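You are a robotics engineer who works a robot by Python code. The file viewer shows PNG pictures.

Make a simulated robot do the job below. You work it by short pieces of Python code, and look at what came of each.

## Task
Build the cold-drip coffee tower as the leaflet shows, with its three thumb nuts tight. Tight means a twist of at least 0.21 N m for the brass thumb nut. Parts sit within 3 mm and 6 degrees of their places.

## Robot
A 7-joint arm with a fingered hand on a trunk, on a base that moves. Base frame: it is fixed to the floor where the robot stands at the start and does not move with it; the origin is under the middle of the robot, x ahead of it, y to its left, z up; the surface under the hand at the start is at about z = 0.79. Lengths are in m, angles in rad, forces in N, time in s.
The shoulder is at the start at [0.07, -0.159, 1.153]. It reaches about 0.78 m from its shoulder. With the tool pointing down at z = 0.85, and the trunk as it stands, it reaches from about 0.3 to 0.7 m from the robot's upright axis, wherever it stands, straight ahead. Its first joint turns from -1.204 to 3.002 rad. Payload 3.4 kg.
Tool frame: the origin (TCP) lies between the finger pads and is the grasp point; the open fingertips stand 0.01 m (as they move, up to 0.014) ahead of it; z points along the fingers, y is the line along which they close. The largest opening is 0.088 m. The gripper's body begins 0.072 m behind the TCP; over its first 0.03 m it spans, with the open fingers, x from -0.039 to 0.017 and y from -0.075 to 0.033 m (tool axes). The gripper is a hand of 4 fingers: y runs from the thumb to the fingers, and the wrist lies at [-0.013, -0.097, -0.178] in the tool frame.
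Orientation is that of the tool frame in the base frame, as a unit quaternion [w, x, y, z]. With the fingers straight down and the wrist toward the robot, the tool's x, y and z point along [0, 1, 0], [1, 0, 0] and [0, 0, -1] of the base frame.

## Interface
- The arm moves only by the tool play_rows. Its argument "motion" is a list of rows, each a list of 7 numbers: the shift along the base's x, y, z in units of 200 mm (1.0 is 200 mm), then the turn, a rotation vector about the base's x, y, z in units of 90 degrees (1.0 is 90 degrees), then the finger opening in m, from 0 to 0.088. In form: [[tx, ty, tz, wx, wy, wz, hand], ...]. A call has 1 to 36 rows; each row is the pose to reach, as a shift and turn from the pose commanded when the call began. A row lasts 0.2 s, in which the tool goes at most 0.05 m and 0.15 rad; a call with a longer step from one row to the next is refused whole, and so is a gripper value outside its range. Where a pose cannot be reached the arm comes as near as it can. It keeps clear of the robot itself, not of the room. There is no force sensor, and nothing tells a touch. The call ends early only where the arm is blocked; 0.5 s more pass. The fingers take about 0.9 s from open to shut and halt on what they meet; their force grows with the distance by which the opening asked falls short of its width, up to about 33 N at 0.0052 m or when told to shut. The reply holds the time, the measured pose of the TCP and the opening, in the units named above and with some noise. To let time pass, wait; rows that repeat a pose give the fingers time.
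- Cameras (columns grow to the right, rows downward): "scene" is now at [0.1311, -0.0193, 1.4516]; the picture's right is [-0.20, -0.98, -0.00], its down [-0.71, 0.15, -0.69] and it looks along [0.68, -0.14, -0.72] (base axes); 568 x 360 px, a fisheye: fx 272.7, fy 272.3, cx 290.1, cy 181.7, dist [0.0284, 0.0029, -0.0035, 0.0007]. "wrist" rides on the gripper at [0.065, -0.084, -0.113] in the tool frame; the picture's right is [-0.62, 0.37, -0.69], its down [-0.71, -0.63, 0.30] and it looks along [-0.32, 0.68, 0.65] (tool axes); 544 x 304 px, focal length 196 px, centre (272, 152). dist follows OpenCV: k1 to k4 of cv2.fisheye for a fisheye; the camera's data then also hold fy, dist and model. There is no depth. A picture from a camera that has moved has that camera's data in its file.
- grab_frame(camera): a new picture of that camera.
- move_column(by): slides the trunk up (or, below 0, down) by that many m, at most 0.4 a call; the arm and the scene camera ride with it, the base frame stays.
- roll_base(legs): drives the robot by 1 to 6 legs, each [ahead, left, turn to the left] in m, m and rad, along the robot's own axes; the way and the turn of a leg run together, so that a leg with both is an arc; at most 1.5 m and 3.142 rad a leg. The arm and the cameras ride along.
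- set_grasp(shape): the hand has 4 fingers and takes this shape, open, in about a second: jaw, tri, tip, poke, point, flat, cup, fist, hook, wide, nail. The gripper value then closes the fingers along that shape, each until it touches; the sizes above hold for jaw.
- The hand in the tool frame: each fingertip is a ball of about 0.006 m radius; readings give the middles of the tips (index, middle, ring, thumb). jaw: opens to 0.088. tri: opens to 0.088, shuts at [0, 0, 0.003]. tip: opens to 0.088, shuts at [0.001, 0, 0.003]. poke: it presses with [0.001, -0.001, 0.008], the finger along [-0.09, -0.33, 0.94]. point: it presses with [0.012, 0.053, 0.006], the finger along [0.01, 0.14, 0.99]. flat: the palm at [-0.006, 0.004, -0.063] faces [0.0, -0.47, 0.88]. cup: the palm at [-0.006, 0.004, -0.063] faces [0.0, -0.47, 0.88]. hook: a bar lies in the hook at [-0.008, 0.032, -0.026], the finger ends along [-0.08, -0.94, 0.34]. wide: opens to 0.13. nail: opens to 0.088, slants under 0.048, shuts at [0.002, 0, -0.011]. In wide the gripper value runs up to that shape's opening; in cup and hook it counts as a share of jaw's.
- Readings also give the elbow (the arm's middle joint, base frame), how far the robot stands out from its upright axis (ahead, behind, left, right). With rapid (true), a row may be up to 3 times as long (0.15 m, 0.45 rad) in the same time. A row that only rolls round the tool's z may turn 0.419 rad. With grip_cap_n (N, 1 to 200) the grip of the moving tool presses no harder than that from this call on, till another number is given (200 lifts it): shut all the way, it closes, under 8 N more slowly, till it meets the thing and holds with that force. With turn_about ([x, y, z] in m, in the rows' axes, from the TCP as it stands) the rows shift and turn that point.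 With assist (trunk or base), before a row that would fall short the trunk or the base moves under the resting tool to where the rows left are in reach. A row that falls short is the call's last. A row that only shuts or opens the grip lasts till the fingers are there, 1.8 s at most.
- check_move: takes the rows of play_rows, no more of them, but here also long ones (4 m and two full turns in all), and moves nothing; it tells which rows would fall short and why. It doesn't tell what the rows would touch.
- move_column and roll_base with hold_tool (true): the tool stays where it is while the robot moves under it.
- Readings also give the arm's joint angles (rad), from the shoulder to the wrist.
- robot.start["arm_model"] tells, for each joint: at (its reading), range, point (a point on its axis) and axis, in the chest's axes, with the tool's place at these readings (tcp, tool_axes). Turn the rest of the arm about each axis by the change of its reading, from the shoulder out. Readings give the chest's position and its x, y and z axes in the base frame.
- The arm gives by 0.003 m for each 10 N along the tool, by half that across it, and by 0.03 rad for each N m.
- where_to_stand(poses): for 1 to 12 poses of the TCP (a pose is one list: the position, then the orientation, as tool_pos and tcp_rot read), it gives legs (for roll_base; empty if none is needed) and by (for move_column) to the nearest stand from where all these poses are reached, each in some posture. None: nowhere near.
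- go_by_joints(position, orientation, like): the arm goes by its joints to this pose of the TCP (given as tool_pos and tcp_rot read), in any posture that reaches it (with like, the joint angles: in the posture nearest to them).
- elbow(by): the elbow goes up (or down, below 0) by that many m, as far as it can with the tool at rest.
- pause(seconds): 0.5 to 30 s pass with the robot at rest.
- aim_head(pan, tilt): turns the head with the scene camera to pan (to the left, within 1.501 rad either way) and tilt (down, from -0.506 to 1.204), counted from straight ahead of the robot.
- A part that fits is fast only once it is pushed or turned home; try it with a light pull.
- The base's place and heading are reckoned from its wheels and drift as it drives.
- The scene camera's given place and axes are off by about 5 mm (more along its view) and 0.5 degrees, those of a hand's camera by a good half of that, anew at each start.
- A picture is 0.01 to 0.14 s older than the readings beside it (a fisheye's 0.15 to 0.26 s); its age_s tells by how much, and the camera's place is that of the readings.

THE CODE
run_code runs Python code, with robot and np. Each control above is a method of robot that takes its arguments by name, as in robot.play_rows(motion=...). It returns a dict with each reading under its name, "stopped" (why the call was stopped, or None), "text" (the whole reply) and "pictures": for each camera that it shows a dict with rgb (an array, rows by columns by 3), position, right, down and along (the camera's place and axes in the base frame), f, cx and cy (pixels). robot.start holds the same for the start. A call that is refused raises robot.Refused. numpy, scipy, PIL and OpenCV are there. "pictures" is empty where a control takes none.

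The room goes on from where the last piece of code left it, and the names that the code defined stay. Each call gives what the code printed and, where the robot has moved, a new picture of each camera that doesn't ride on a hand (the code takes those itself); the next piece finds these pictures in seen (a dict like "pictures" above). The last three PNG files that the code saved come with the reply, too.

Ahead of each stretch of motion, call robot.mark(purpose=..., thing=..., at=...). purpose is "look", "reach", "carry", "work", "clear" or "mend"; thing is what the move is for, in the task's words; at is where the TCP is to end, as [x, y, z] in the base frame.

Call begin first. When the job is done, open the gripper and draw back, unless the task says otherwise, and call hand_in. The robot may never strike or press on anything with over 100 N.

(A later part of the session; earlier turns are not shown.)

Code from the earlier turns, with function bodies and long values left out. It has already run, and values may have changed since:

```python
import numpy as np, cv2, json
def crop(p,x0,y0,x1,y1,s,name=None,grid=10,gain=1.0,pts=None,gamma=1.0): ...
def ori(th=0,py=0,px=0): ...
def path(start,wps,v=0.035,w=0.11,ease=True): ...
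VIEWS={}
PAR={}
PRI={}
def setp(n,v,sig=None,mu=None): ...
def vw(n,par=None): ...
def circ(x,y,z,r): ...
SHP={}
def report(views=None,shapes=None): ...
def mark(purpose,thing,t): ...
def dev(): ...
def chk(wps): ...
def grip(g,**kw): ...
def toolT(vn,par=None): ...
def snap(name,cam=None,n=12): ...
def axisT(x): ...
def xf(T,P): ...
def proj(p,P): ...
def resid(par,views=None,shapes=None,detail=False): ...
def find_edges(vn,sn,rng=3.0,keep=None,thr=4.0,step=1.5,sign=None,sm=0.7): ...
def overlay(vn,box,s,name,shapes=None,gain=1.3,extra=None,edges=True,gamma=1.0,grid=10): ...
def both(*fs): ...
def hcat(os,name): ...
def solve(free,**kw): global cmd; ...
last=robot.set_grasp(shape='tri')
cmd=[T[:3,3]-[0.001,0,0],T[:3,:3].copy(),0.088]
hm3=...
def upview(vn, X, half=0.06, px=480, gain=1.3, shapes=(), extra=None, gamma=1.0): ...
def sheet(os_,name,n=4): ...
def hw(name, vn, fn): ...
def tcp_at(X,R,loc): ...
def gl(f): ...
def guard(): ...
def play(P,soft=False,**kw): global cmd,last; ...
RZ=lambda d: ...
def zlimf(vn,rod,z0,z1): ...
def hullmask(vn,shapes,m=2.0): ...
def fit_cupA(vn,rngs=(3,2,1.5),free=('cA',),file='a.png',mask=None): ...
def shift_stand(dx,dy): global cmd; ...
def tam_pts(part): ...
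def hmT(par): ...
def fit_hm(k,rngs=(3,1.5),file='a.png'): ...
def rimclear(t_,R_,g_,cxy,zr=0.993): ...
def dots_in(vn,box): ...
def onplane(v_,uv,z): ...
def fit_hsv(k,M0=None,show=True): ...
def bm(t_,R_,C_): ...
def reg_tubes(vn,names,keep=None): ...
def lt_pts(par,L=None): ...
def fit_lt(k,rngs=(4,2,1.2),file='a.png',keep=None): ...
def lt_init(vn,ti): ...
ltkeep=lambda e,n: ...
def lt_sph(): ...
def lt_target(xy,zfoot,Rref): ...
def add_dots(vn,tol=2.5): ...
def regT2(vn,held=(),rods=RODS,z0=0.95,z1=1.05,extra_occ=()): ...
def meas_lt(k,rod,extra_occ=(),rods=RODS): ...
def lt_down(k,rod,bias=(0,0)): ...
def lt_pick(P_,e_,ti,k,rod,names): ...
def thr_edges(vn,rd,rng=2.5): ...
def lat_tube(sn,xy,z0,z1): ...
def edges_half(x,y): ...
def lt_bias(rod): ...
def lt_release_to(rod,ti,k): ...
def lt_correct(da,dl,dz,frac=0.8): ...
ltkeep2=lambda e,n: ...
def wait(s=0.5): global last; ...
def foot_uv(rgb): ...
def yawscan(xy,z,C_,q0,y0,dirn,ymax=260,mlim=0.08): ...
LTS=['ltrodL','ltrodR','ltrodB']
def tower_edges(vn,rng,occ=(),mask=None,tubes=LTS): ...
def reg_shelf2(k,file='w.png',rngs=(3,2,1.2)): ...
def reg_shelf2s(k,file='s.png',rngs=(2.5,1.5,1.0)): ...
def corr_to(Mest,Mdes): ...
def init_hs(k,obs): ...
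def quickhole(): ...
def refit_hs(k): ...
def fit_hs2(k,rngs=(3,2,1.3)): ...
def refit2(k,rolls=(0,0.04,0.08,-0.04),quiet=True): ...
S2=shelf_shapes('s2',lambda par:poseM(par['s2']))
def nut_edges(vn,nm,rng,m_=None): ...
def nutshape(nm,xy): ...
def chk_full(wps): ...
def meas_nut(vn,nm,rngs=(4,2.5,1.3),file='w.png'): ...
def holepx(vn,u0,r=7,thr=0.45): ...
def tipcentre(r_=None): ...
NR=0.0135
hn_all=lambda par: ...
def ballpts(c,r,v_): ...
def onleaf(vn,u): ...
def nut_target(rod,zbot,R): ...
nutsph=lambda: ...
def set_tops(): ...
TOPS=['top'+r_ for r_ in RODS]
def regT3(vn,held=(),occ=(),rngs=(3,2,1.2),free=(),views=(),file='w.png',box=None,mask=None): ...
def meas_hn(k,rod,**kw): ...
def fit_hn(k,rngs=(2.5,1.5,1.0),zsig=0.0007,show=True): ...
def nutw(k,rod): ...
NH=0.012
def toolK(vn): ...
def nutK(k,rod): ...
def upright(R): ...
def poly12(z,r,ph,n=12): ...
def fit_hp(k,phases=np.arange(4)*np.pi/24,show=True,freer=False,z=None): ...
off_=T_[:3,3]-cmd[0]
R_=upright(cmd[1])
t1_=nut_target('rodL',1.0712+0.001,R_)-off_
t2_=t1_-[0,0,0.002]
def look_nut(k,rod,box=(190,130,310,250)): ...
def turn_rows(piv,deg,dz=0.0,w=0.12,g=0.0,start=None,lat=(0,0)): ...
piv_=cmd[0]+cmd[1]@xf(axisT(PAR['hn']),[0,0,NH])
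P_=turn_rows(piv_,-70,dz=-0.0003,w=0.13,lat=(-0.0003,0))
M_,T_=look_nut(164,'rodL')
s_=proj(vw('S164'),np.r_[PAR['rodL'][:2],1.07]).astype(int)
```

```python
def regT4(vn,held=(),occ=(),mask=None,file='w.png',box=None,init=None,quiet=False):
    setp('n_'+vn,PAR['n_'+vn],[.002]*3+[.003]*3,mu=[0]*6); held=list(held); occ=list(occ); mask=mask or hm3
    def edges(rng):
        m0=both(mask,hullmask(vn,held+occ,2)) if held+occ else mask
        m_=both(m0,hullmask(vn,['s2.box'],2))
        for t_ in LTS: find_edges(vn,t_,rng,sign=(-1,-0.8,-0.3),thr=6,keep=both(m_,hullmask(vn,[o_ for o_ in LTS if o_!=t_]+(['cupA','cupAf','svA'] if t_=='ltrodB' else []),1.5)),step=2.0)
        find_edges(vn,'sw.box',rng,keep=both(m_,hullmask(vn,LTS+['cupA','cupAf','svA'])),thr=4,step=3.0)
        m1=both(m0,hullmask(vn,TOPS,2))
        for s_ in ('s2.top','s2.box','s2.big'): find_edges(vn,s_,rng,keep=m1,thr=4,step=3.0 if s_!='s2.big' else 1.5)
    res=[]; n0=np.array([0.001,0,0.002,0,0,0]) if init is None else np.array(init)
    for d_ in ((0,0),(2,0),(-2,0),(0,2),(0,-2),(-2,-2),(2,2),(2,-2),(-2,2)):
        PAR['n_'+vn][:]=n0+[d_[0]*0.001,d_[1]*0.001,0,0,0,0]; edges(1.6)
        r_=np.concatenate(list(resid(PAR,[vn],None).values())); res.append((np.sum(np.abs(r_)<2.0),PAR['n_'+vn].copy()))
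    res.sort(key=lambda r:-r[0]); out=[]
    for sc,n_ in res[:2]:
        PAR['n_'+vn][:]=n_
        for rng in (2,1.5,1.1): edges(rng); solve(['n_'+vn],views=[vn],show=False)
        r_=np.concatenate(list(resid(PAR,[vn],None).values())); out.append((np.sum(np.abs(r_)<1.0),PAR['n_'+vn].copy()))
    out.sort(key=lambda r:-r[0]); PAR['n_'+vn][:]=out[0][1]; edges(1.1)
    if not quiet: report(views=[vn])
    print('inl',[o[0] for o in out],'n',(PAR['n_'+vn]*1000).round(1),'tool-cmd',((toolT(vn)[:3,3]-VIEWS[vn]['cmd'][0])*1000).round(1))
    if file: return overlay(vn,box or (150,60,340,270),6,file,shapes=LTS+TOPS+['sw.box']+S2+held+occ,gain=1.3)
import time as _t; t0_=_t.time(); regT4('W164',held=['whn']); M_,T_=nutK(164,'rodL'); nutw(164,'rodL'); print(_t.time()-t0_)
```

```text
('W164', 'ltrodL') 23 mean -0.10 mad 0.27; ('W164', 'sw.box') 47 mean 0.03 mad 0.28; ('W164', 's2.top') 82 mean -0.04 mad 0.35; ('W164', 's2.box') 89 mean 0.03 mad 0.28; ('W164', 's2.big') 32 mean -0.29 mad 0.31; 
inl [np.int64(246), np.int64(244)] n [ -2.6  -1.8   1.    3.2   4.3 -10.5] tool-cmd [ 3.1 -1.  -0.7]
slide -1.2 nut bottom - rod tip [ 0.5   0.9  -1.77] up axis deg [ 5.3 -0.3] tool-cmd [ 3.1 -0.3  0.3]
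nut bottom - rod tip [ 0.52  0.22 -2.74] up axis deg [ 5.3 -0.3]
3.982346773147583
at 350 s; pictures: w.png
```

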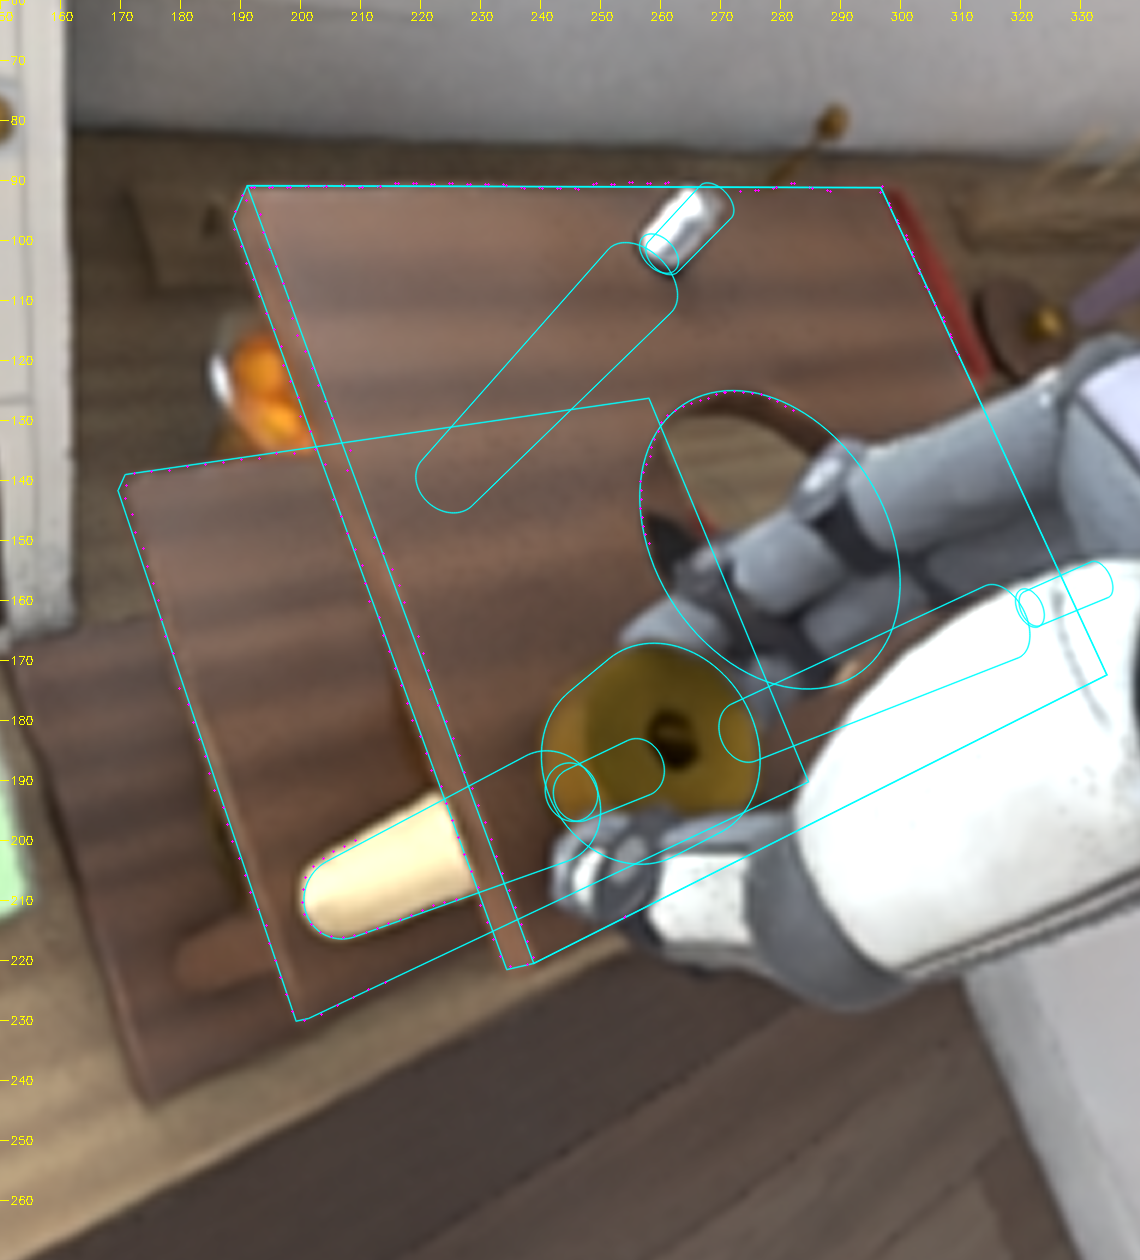

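```python
def look_nut(k,rod,box=(170,100,330,260),fit=True):
    vn='W%d'%k; snap(vn); o1=fit_hp(k) if fit else None; hw('whn',vn,hn_all); o2=regT4(vn,held=['whn'],file='w.png',box=box,quiet=True)
    if fit: hcat([o1,o2],'w.png')
    nutw(k,rod); return nutK(k,rod)
piv_=cmd[0]+cmd[1]@xf(axisT(PAR['hn']),[0,0,NH]); print(piv_)
P_=turn_rows(piv_,-50,dz=-0.0025,w=0.13,lat=(-0.0003,-0.0003)); print(chk(P_[::2]+[P_[-1]]))
play(P_); dev(); print(last['fingertips'],last['joint angles'])
snap('S165'); M_,T_=look_nut(165,'rodL')
```

```text
[ 0.56692708 -0.03072878  1.06916564]
every row is in reach
t 352.2 pos [ 0.5658 -0.0325  1.0787] err mm [ 0.2 -0.7  1.6] mrad [ 1. -0. -4.] open 0.0141 stopped None
  actual [ 0.5651 -0.0314  1.0773] dev mm [-0.5  0.4  0.2] mrad [ 0.2 -0.2 -4.3]
[[0.007, 0.0131, 0.0037], [-0.0076, 0.0121, 0.0028], [-0.0208, -0.0037, -0.0556], [0.0002, -0.0181, 0.0027]] [2.264, 0.583, 0.803, 1.709, 1.751, 1.679, -0.368]
165 0.92 hn [ 2.  -0.5 -1.3] [-0.8 -9. ] ph [19.8] r [13.28] bottom [ 0.1 -0.4 10.6]
165 0.93 hn [ 2.2 -0.4 -1.3] [  1.3 -10.4] ph [17.5] r [13.28] bottom [ 0.  -0.6 10.5]
inl [np.int64(290), np.int64(262)] n [-1.9  1.1  1.8  9.2 -0.  -3.4] tool-cmd [ 0.3 -0.6 -2.2]
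nut bottom - rod tip [-1.55  0.07 -6.75] up axis deg [-1.  -2.9]
slide -3.0 nut bottom - rod tip [-0.27  1.25 -4.28] up axis deg [-1.  -2.9] tool-cmd [1.6 0.6 0.2]
at 352 s; pictures: scene, w.png
```

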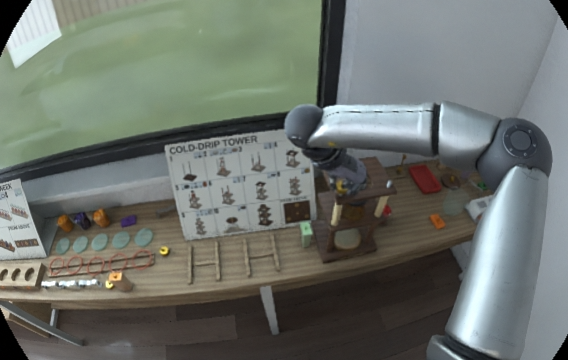

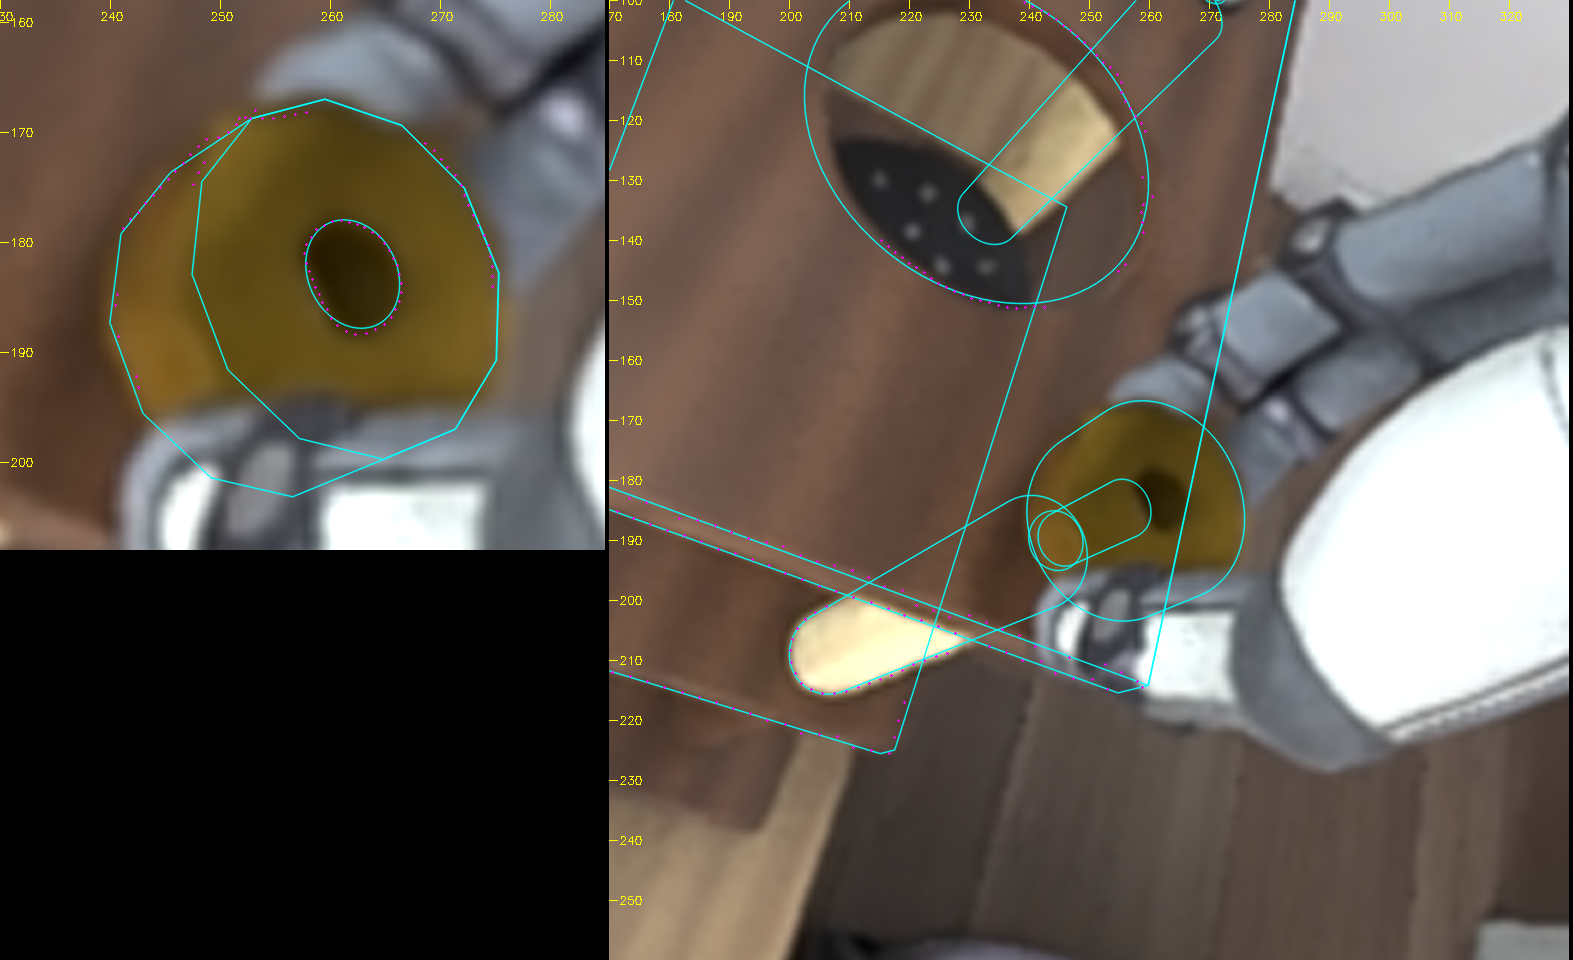

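```python
t2_=cmd[0]+[0.0002,-0.0004,-0.004]
play(path(cmd,[(t2_,cmd[1],0.0)],0.002,0.05)+[(t2_,cmd[1],0.0)]); dev(); print(last['fingertips'],last['joint angles'])
M_,T_=look_nut(166,'rodL')
```

```text
t 353.3 pos [ 0.5671 -0.0321  1.073 ] err mm [ 1.3  0.1 -0.1] mrad [ 1. -0. -2.] open 0.014 stopped None
  actual [ 0.5663 -0.0315  1.0728] dev mm [ 0.5  0.7 -0.3] mrad [ 1.5 -0.5 -1. ]
[[0.007, 0.0131, 0.0037], [-0.0072, 0.0129, 0.0032], [-0.0208, -0.0037, -0.0556], [-0.001, -0.0185, 0.0032]] [2.258, 0.585, 0.799, 1.709, 1.745, 1.67, -0.37]
166 0.91 hn [ 2.3 -0.3 -1.3] [  3.8 -11.2] ph [21.4] r [13.28] bottom [-0.1 -1.1 10.4]
166 0.91 hn [ 2.3 -0.5 -1.3] [  0.6 -10.8] ph [19.3] r [13.28] bottom [ 0.  -0.7 10.5]
inl [np.int64(344), np.int64(286)] n [-2.6  0.2  1.2  7.6  4.6 -4.7] tool-cmd [ 1.8 -0.6 -1.9]
nut bottom - rod tip [  0.11   0.53 -10.27] up axis deg [ 0. -8.]
slide -2.1 nut bottom - rod tip [ 1.    1.33 -8.58] up axis deg [ 0. -8.] tool-cmd [ 2.7  0.2 -0.3]
at 353 s; pictures: scene, w.png
```

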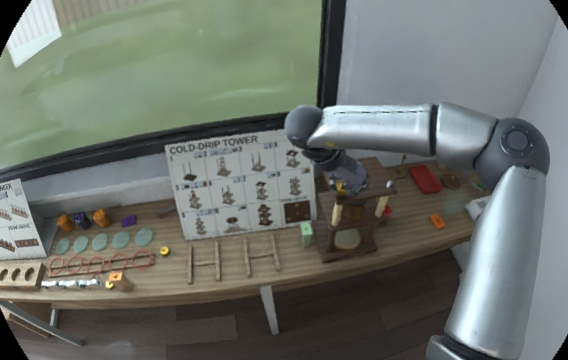

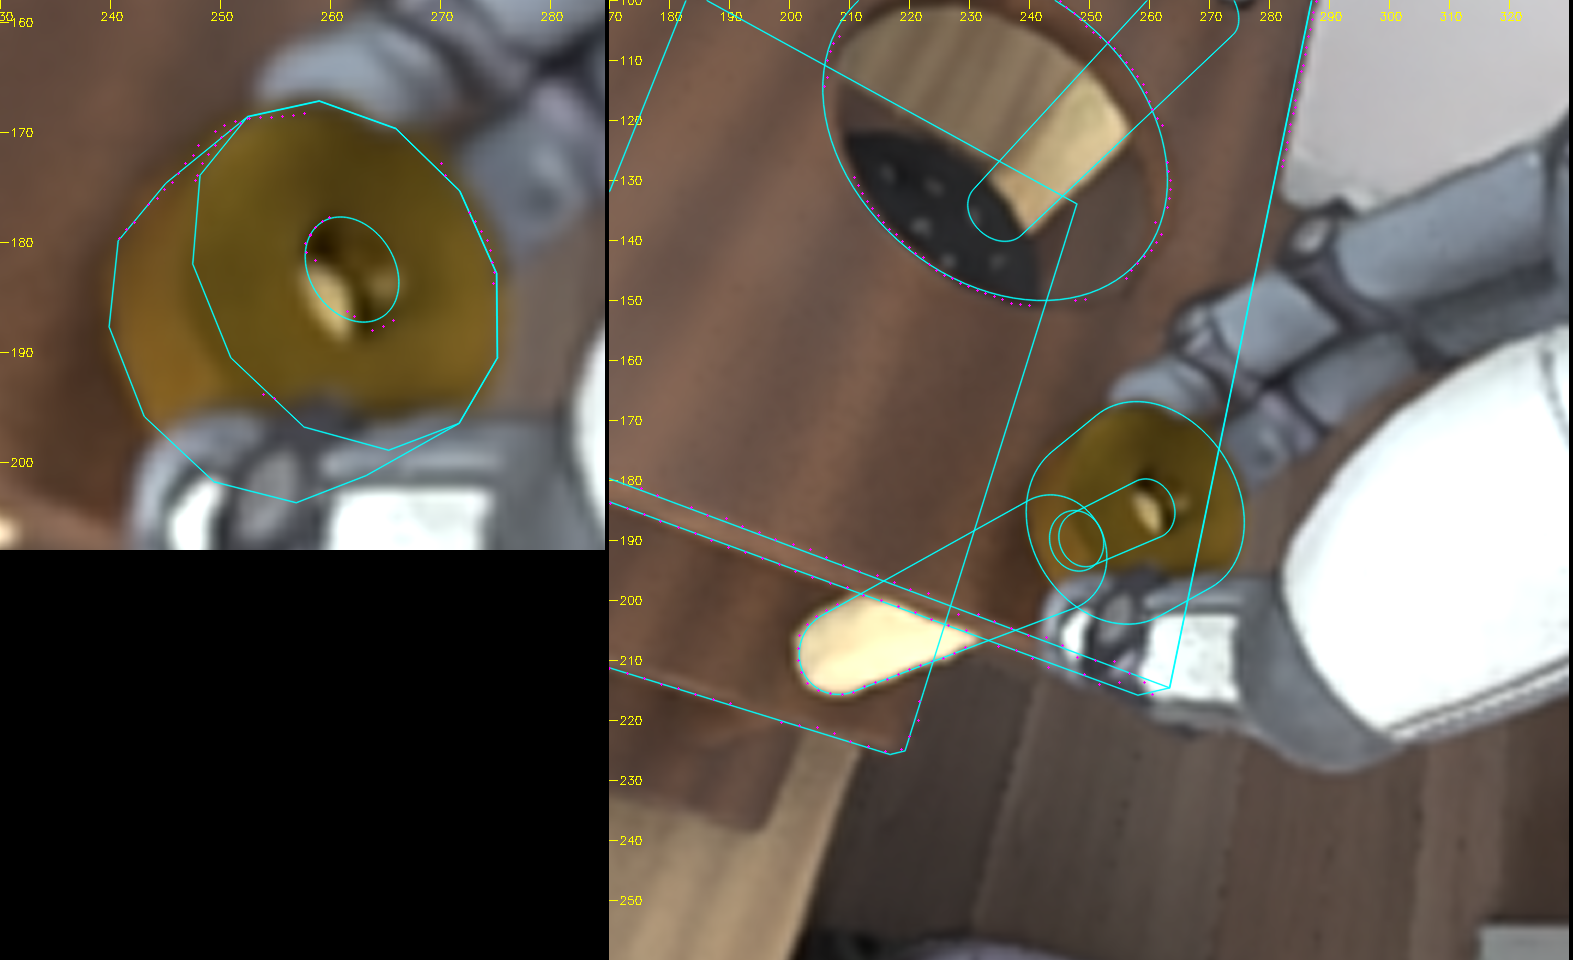

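```python
t2_=cmd[0]+[0,-0.0002,-0.004]
play(path(cmd,[(t2_,cmd[1],0.0)],0.002,0.05)); dev()
grip(0.034)
PIV={'rodL':np.array([0.5672,-0.0313])}
def nutpose(rod,yaw,z,g): 
    R=ori(yaw); return (tcp_at(np.r_[PIV[rod],z],R,[0.0003,-0.0008,0]),R,g)
wp_=[nutpose('rodL',-70,1.067,0.034),nutpose('rodL',-30,1.065,0.034),nutpose('rodL',15,1.0645,0.034)]
print(chk(wp_)); mark('work','first brass thumb nut',wp_[-1][0])
P_=path(cmd,wp_,0.02,0.14); play(P_); dev(); print(last['fingertips'],last['joint angles'])
snap('W167'); snap('S167')
setp('nz',[1.055],[.01]); 
def rodnut(rod,nm):
    SHP[nm]=(['nz'],lambda par:np.r_[circ(*par[rod][:2],par['nz'][0],NR),circ(*par[rod][:2],par['nz'][0]+NH,NR)])
    SHP[nm+'.t']=(['nz'],lambda par:circ(*par[rod][:2],par['nz'][0]+NH,NR))
rodnut('rodL','nL')
regT4('W167',held=['nL'],box=(190,130,310,250),quiet=True,file=None)
hcat([overlay('W167',(215,140,305,230),10,None,shapes=['nL','nL.t','toprodL','s2.top'],gain=1.3),crop(vw('W167'),215,140,305,230,10,gain=1.3)],'w.png')
```

```text
t 354.2 pos [ 0.5666 -0.0338  1.0726] err mm [ 0.8 -1.4  3.5] mrad [-1. -2. -1.] open 0.014 stopped None
  actual [ 0.5656 -0.0328  1.0716] dev mm [-0.2 -0.4  2.6] mrad [-0.3 -1.5 -0.5]
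t 355.5 pos [ 0.5674 -0.0337  1.0702] err mm [ 1.6 -1.3  1.1] mrad [ 1. -2. -0.] open 0.0362 stopped None
every row is in reach
t 359.4 pos [ 0.5682 -0.0315  1.0651] err mm [ 0.1 -0.1  0.6] mrad [5. 2. 1.] open 0.0362 stopped None
  actual [ 0.5679 -0.0322  1.0645] dev mm [-0.1 -0.9 -0. ] mrad [6.2 2.1 0.6]
[[0.0077, 0.0233, 0.0027], [-0.0073, 0.0229, 0.0038], [-0.0208, -0.0061, -0.0471], [-0.0001, -0.0236, 0.0023]] [2.429, 1.157, 0.693, 2.021, 1.482, 0.81, -2.553]
inl [np.int64(349), np.int64(344)] n [ 0.6  0.2  3.4  3.1 -1.1 -8.7] tool-cmd [ 2.8 -1.5 -1.8]
at 359 s; pictures: scene, w.png
```

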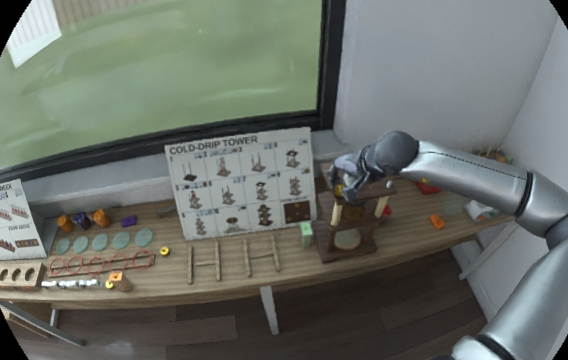

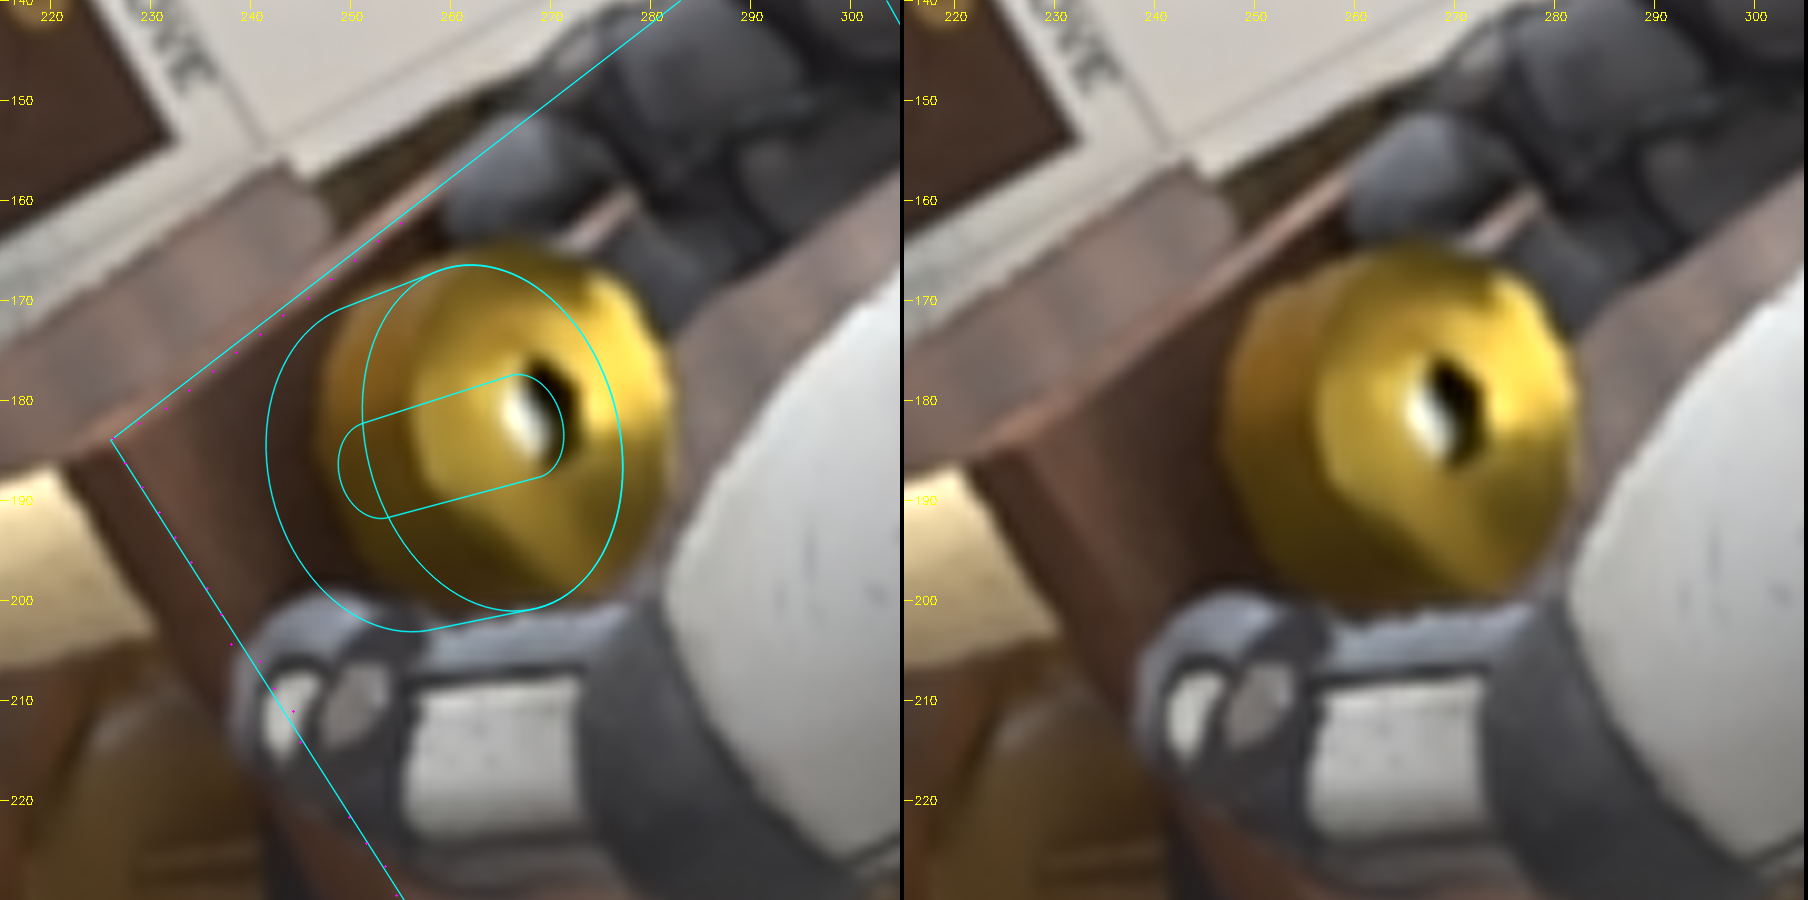

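```python
def fit_nz(vn,nm,rod,z0=None,file='w.png',ymax=198):
    v_=vw(vn); sc=[]
    for z_ in (np.arange(1.050,1.066,0.001) if z0 is None else z0+np.arange(-0.003,0.0021,0.001)):
        PAR['nz'][:]=z_; kp=both(hm3,lambda e,n:e[:,1]<ymax)
        n1=find_edges(vn,nm+'.t',1.0,sign=(-1,-1,0.8),thr=5,step=1.0,keep=kp); n2=find_edges(vn,nm,1.0,sign=(-0.5,-0.5,1.5),thr=4,step=1.0,keep=kp); sc.append((n1+n2,z_))
    PAR['nz'][:]=max(sc)[1]; PRI['nz']=(PAR['nz'].copy(),np.array([.01]))
    for rng in (1.5,1.0):
        find_edges(vn,nm+'.t',rng,sign=(-1,-1,0.8),thr=5,step=1.0,keep=kp); find_edges(vn,nm,rng,sign=(-0.5,-0.5,1.5),thr=4,step=1.0,keep=kp)
        solve(['nz'],views=[vn],shapes=[nm,nm+'.t'],show=False)
    print('nut bottom z %.4f  gap to shelf %.1f mm'%(PAR['nz'][0],(PAR['nz'][0]-PAR['s2'][2])*1000)); u=proj(v_,np.r_[PAR[rod][:2],PAR['nz'][0]+0.006]).astype(int)
    return overlay(vn,(u[0]-35,u[1]-30,u[0]+35,u[1]+30),12,file,shapes=[nm,nm+'.t','top'+rod],gain=1.3)
fit_nz('W167','nL','rodL');
```

```text
nut bottom z 1.0621  gap to shelf 10.8 mm
at 359 s; pictures: w.png
```

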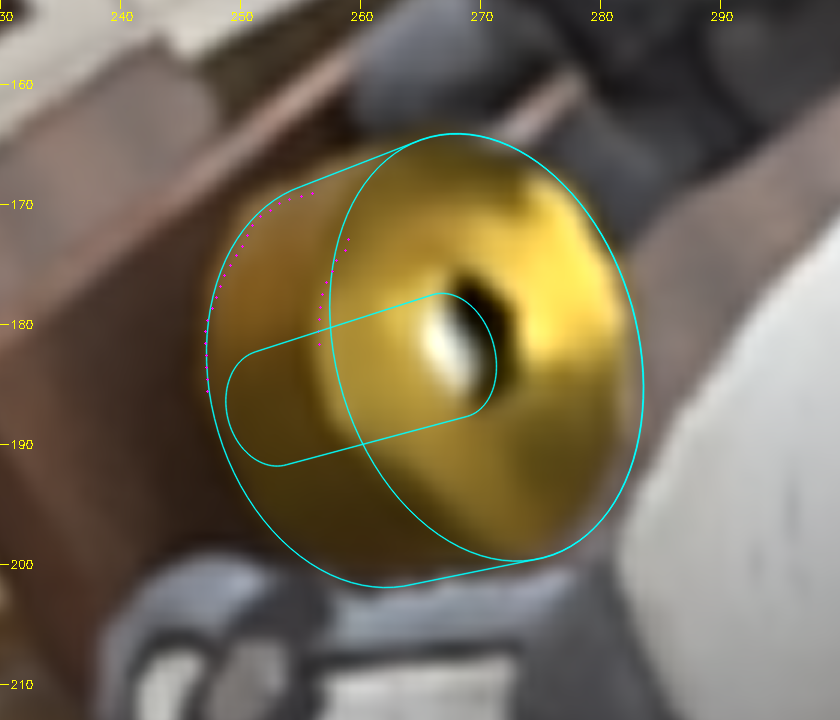

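```python
def fit_nz(vn,nm,rod,z0=None,file='w.png',ymax=198,xmax=281):
    v_=vw(vn); sc=[]; kp=lambda e,n:(e[:,1]<ymax)&(e[:,0]<xmax)
    def ed(rng):
        n1=find_edges(vn,nm+'.t',rng,sign=(-1,-1,0.8),thr=5,step=1.0,keep=kp); n2=find_edges(vn,nm,rng,sign=(-0.5,-0.5,1.5),thr=4,step=1.0,keep=kp); return n1+n2
    for z_ in (np.arange(1.050,1.066,0.001) if z0 is None else z0+np.arange(-0.004,0.0021,0.001)):
        PAR['nz'][:]=z_; sc.append((ed(1.0),z_))
    PAR['nz'][:]=max(sc)[1]; PRI['nz']=(PAR['nz'].copy(),np.array([.01]))
    for rng in (1.5,1.0): ed(rng); solve(['nz'],views=[vn],shapes=[nm,nm+'.t'],show=False)
    print('nut bottom z %.4f  gap to shelf %.1f mm'%(PAR['nz'][0],(PAR['nz'][0]-PAR['s2'][2])*1000)); u=proj(v_,np.r_[PAR[rod][:2],PAR['nz'][0]+0.006]).astype(int)
    return overlay(vn,(230,150,300,215),12,file,shapes=[nm,nm+'.t','top'+rod],gain=1.3)
o1=fit_nz('W167','nL','rodL')
def rollrows(t,y0,y1,g,w=0.2,ease=True):
    n_=int(np.ceil(abs(np.radians(y1-y0))/w+(1 if ease else 0))); st=np.ones(n_)
    if ease and n_>=3: st[0]=0.55; st[-1]=0.45
    return [(np.array(t,float),ori(y0+(y1-y0)*f_),g) for f_ in np.cumsum(st)/st.sum()]
tz_=np.r_[PIV['rodL']+[0.0005,0.0003],1.0688]
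play([(tz_,ori(15),0.034)]); grip(0.0,grip_cap_n=10); print([last['fingertips'][i] for i in (0,1,3)])
play(rollrows(tz_,15,-120,0.0,0.2)); dev(); print([last['fingertips'][i] for i in (0,1,3)],last['joint angles']); snap('W168')
play([(tz_,ori(-120),0.032)]+rollrows(tz_,-120,15,0.032,0.25)); dev(); print([last['fingertips'][i] for i in (0,1,3)],last['joint angles'])
snap('W169'); regT4('W169',held=['nL'],quiet=True,file=None); o2=fit_nz('W169','nL','rodL'); hcat([o1,o2],'w.png')
```

```text
nut bottom z 1.0612  gap to shelf 9.9 mm
t 360.1 pos [ 0.5674 -0.0305  1.0706] err mm [-0.3  0.5  1.8] mrad [ 5.  2. -1.] open 0.0362 stopped None
t 361.5 pos [ 0.5674 -0.0304  1.0707] err mm [-0.3  0.6  1.9] mrad [ 5.  2. -1.] open 0.0212 stopped None
[[0.0086, 0.0149, 0.0045], [-0.0078, 0.0158, 0.0031], [0.0, -0.0182, 0.0011]]
t 364.7 pos [ 0.5684 -0.0322  1.0697] err mm [ 0.7 -1.2  0.9] mrad [-4.  2.  2.] open 0.018 stopped None
  actual [ 0.5679 -0.0313  1.0693] dev mm [ 0.2 -0.3  0.5] mrad [-2.5  1.7  0.8]
[[0.0066, 0.0133, 0.004], [-0.0073, 0.0153, 0.0024], [-0.0011, -0.0184, 0.0028]] [2.176, 0.433, 0.737, 1.424, 1.976, 1.789, -0.415]
t 368.5 pos [ 0.5689 -0.0322  1.0689] err mm [ 1.2 -1.2  0.1] mrad [ 4. -2.  1.] open 0.0316 stopped None
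  actual [ 0.5684 -0.0315  1.0692] dev mm [ 0.7 -0.5  0.4] mrad [ 3.6 -1.8  1.3]
[[0.0067, 0.0221, 0.0033], [-0.0065, 0.0221, 0.0027], [0.0, -0.0225, 0.0023]] [2.505, 1.121, 0.613, 2.021, 1.517, 0.777, -2.553]
inl [np.int64(354), np.int64(343)] n [ 0.9  0.4  2.6  3.6 -2.5 -8.4] tool-cmd [ 3.1 -1.2 -0.9]
nut bottom z 1.0603  gap to shelf 8.9 mm
at 369 s; pictures: scene, w.png
```

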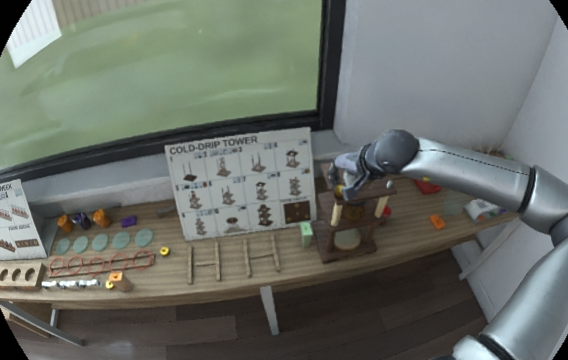

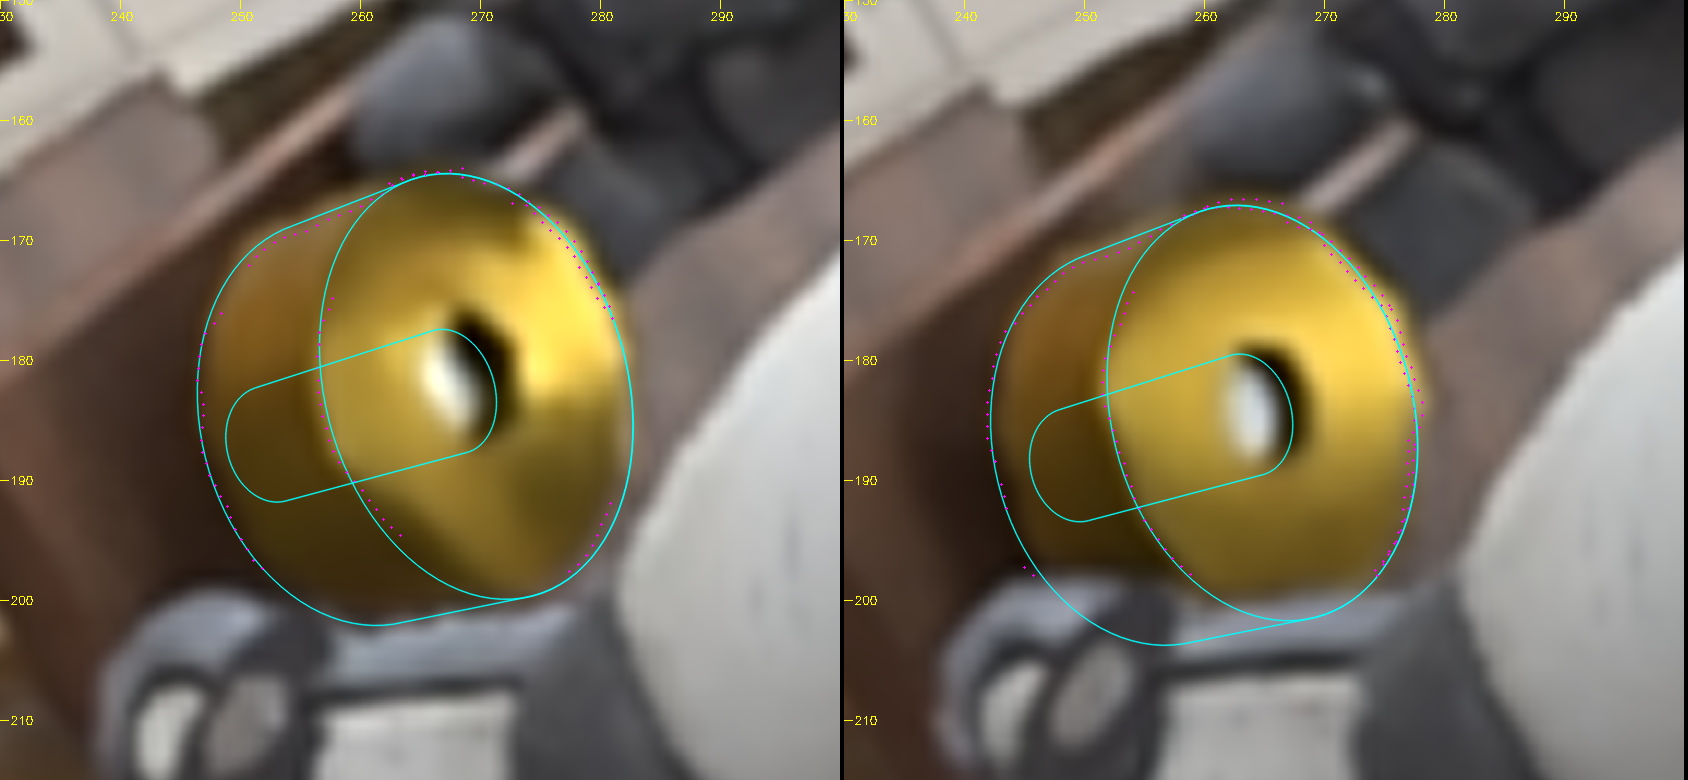

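```python
def stroke(rod,z0,z1,ya,yb,ynext=None,cap=10,go_=0.032,w1=0.25,w2=0.3):
    """from the open hand at yaw ya: shut, turn to yb, open, wind back while sinking to z1"""
    t0=np.r_[PIV[rod],z0]; t1=np.r_[PIV[rod],z1]; ynext=ya if ynext is None else ynext
    P=[(t0,ori(ya),0.0)]+rollrows(t0,ya,yb,0.0,w1)+[(t0,ori(yb),go_)]+rollrows(t0,yb,ynext,go_,w2)
    P[-1]=(t1,P[-1][1],go_); ok=play(P,grip_cap_n=cap); print('   ',last['joint angles']); return ok
PIV['rodL']=tz_[:2].copy(); z_=1.0688
print(chk([(tz_,ori(y_),0.032) for y_ in (25,0,-30,-60,-90,-110,-128)]))
stroke('rodL',z_,z_-0.001,15,-126,24); z_-=0.001
for i_ in range(2): stroke('rodL',z_,z_-0.001,24,-126); z_-=0.001
dev(); snap('W170'); regT4('W170',held=['nL'],quiet=True,file=None); o2=fit_nz('W170','nL','rodL')
```

```text
every row is in reach
t 375.6 pos [ 0.5683 -0.0324  1.0682] err mm [ 0.6 -1.4  0.4] mrad [-1. -2. -3.] open 0.0334 stopped None
    [2.496, 1.136, 0.609, 1.979, 1.669, 0.737, -2.836]
t 382.2 pos [ 0.5689 -0.0319  1.0669] err mm [ 1.2 -0.9  0.1] mrad [ 1. -3. -3.] open 0.0329 stopped None
    [2.503, 1.131, 0.599, 1.981, 1.669, 0.726, -2.834]
t 388.7 pos [ 0.5682 -0.0305  1.0659] err mm [0.5 0.5 0.1] mrad [ 5. -9.  1.] open 0.0312 stopped None
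    [2.505, 1.129, 0.588, 1.981, 1.67, 0.712, -2.836]
  actual [ 0.5686 -0.0313  1.0655] dev mm [ 0.9 -0.3 -0.3] mrad [ 5.1 -7.4  1.2]
inl [np.int64(354), np.int64(330)] n [ 0.5  0.3  2.9  0.9 -2.3 -9.3] tool-cmd [ 3.2 -0.8 -2. ]
nut bottom z 1.0587  gap to shelf 7.4 mm
at 389 s; pictures: scene, w.png
```

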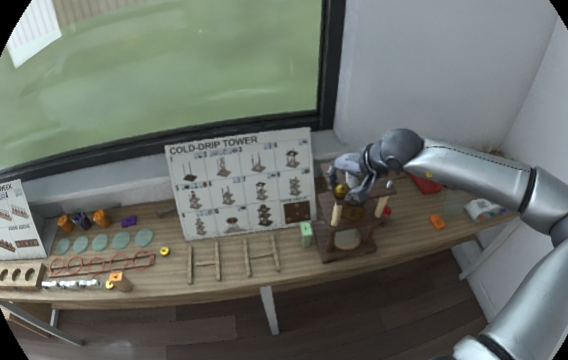

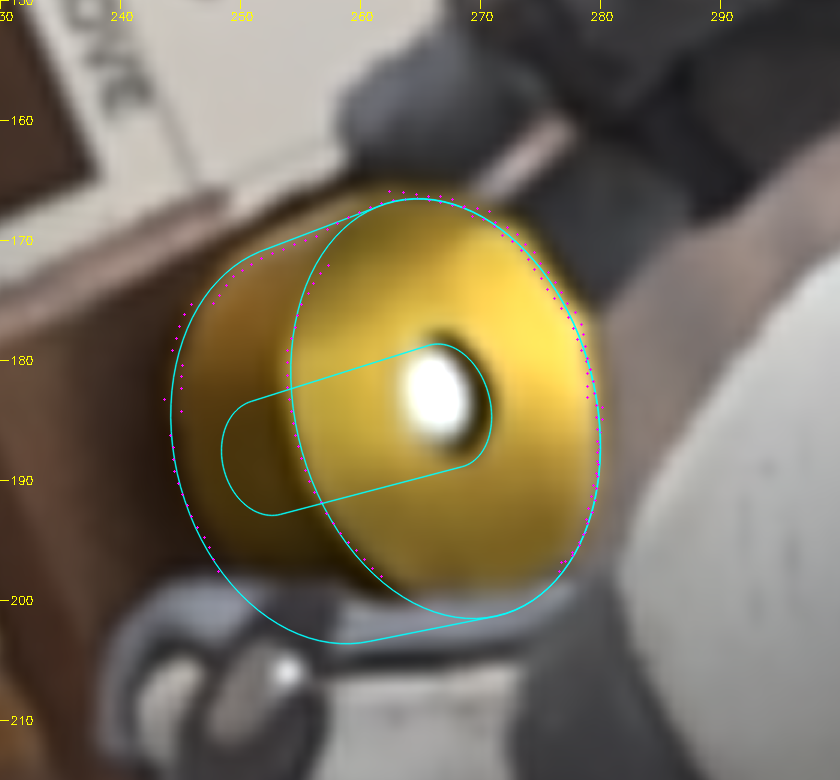

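```python
for i_ in range(6):
    z1_=min(z_,1.0587+0.0095-0.00062*(i_+1)); stroke('rodL',z_,z1_,24,-126,w1=0.32,w2=0.36); z_=z1_
dev(); snap('W171'); regT4('W171',held=['nL'],quiet=True,file=None); o2=fit_nz('W171','nL','rodL'); print(z_)
```

```text
t 394.9 pos [ 0.5677 -0.0307  1.0664] err mm [0.  0.3 0.6] mrad [ 3. -3. -3.] open 0.031 stopped None
    [2.512, 1.124, 0.583, 1.981, 1.676, 0.716, -2.833]
t 401.0 pos [ 0.567  -0.0312  1.0665] err mm [-0.7 -0.2  0.7] mrad [ 2. -1. -0.] open 0.0325 stopped None
    [2.529, 1.112, 0.559, 1.979, 1.691, 0.703, -2.84]
t 407.0 pos [ 0.5689 -0.0309  1.0671] err mm [1.2 0.1 1.3] mrad [ 2. -1. -0.] open 0.032 stopped None
    [2.543, 1.1, 0.538, 1.977, 1.703, 0.691, -2.841]
t 413.1 pos [ 0.5682 -0.0294  1.0672] err mm [0.5 1.6 1.5] mrad [ 5. -4. -4.] open 0.0303 stopped None
    [2.552, 1.1, 0.529, 1.984, 1.696, 0.688, -2.831]
t 419.1 pos [ 0.5683 -0.0311  1.0661] err mm [ 0.6 -0.1  1. ] mrad [ 7.  1. -3.] open 0.0325 stopped None
    [2.557, 1.089, 0.513, 1.981, 1.71, 0.675, -2.84]
t 425.0 pos [ 0.5691 -0.0312  1.0662] err mm [ 1.4 -0.2  1.7] mrad [ 3.  3. -3.] open 0.0329 stopped None
    [2.559, 1.086, 0.513, 1.979, 1.716, 0.679, -2.843]
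  actual [ 0.5691 -0.0313  1.0648] dev mm [ 1.4 -0.3  0.4] mrad [ 3.   3.2 -2.6]
inl [np.int64(348), np.int64(348)] n [-0.2  1.5  1.9  2.  -2.  -6.9] tool-cmd [ 2.3 -1.3 -1.5]
nut bottom z 1.0559  gap to shelf 4.5 mm
1.06448
at 425 s; pictures: scene, w.png
```

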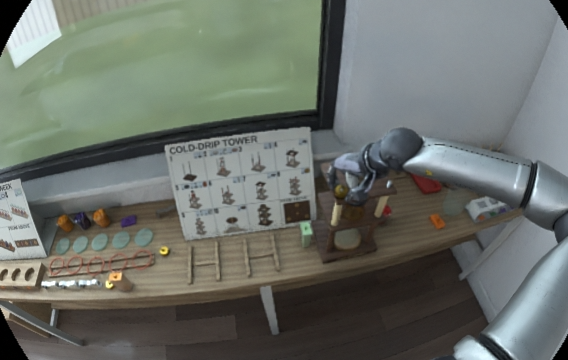

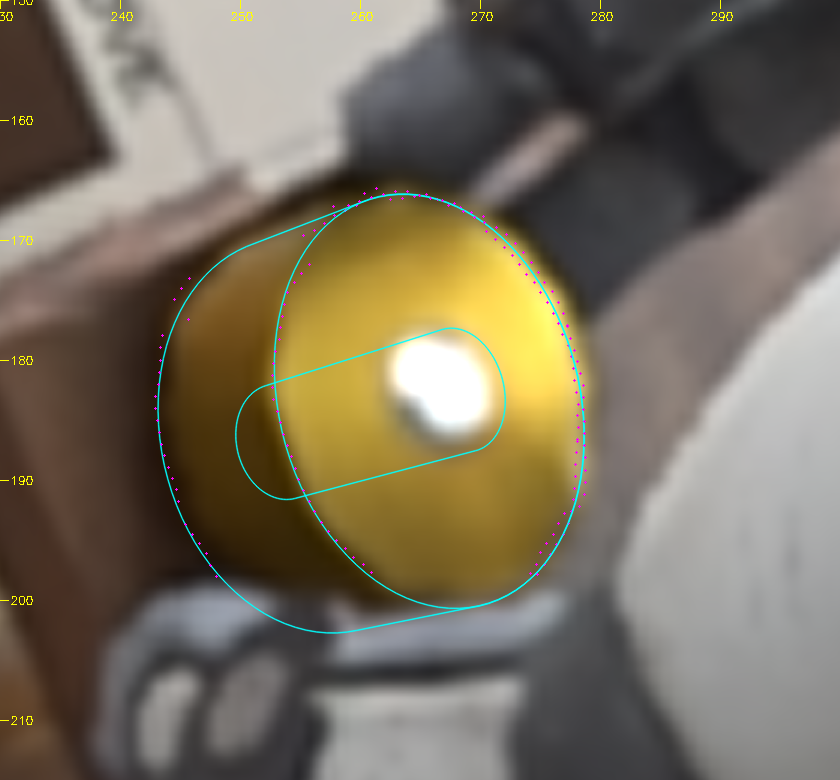

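```python
for i_ in range(6):
    z1_=max(1.0622,z_-0.00045); stroke('rodL',z_,z1_,24,-126,w1=0.3,w2=0.34); z_=z1_
dev(); snap('W172'); regT4('W172',held=['nL'],quiet=True,file=None); o2=fit_nz('W172','nL','rodL'); print(z_)
```

```text
t 431.2 pos [ 0.5686 -0.0308  1.0653] err mm [0.9 0.2 1.3] mrad [ 3.  1. -0.] open 0.0311 stopped None
    [2.569, 1.077, 0.494, 1.977, 1.726, 0.663, -2.852]
t 437.2 pos [ 0.5678 -0.0317  1.0644] err mm [ 0.1 -0.7  0.8] mrad [ 4. -2. -2.] open 0.032 stopped None
    [2.576, 1.07, 0.476, 1.981, 1.724, 0.648, -2.845]
t 443.2 pos [ 0.5689 -0.0302  1.064 ] err mm [1.2 0.8 0.9] mrad [ 0. -4.  3.] open 0.031 stopped None
    [2.588, 1.056, 0.457, 1.981, 1.735, 0.632, -2.848]
t 449.2 pos [ 0.5685 -0.0305  1.0636] err mm [0.8 0.5 0.9] mrad [ 8. -8.  1.] open 0.0329 stopped None
    [2.601, 1.054, 0.44, 1.984, 1.742, 0.618, -2.854]
t 454.8 pos [ 0.5687 -0.0308  1.0636] err mm [1.  0.2 1.4] mrad [ 4. -6.  1.] open 0.0332 stopped None
    [2.616, 1.033, 0.415, 1.984, 1.761, 0.604, -2.861]
t 460.4 pos [ 0.569  -0.0307  1.0636] err mm [1.3 0.3 1.4] mrad [ 1. -7.  3.] open 0.0315 stopped None
    [2.628, 1.019, 0.396, 1.984, 1.772, 0.586, -2.864]
  actual [ 0.5684 -0.0311  1.0629] dev mm [ 0.7 -0.1  0.7] mrad [ 2.6 -8.   3.4]
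inl [np.int64(327), np.int64(324)] n [ -1.3   2.6   1.6   5.3  -1.1 -15.1] tool-cmd [ 0.8 -1.5 -1.7]
nut bottom z 1.0550  gap to shelf 3.7 mm
1.0622
at 460 s; pictures: scene, w.png
```

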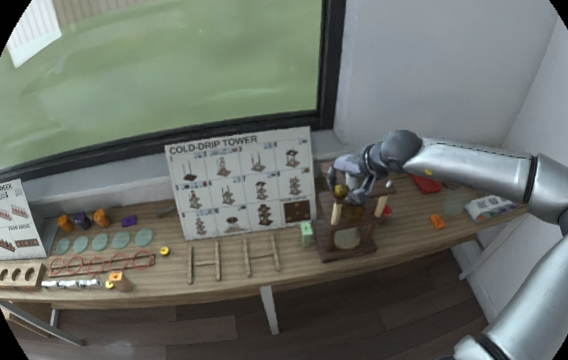

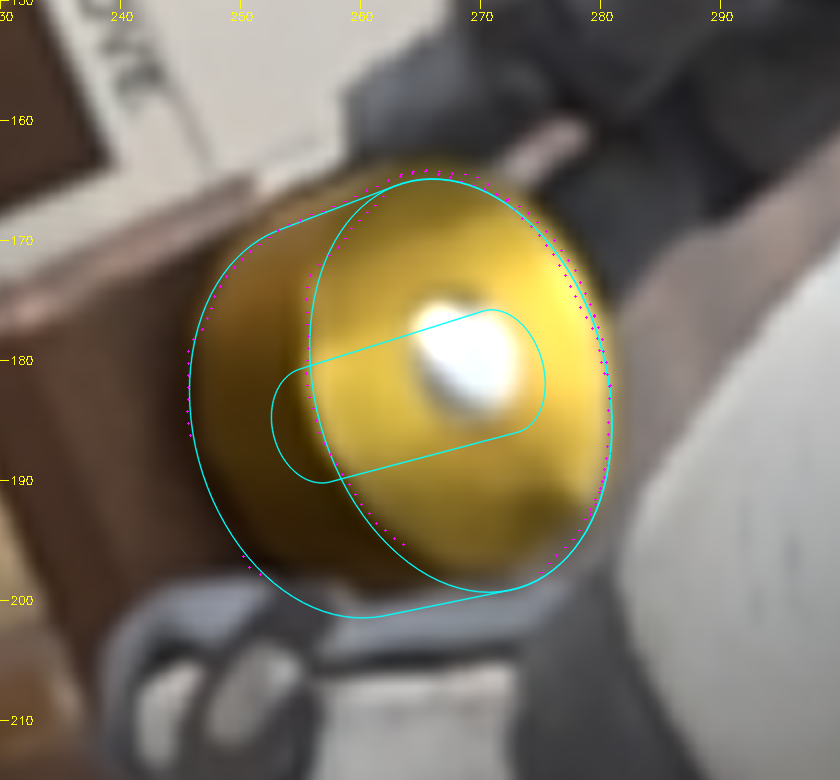

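```python
snap('W173'); 
X_=np.r_[PAR['rodL'][:2],1.063]
sheet([upview(v_,X_,0.024,480,gain=1.0) for v_ in ('W167','W169','W170','W171','W172','W173')]+[upview('W154',X_,0.024,480,gain=1.0),upview('W168',X_,0.024,480,gain=1.3)],'a.png')
print([ (v_,VIEWS[v_].get('age_s')) for v_ in ('W171','W172','W173')])
regT4('W173',held=['nL'],box=(130,90,340,290));
```

```text
[('W171', 0.033), ('W172', 0.045), ('W173', 0.045)]
('W173', 'ltrodL') 44 mean 0.02 mad 0.23; ('W173', 'ltrodR') 27 mean 0.15 mad 0.23; ('W173', 'sw.box') 57 mean -0.10 mad 0.22; ('W173', 's2.top') 80 mean -0.10 mad 0.15; ('W173', 's2.box') 81 mean 0.14 mad 0.15; ('W173', 's2.big') 65 mean -0.10 mad 0.15; 
inl [np.int64(333), np.int64(324)] n [ -1.3   2.7   1.6   5.7  -1.  -14.9] tool-cmd [ 0.8 -1.5 -1.7]
at 460 s; pictures: a.png, w.png
```

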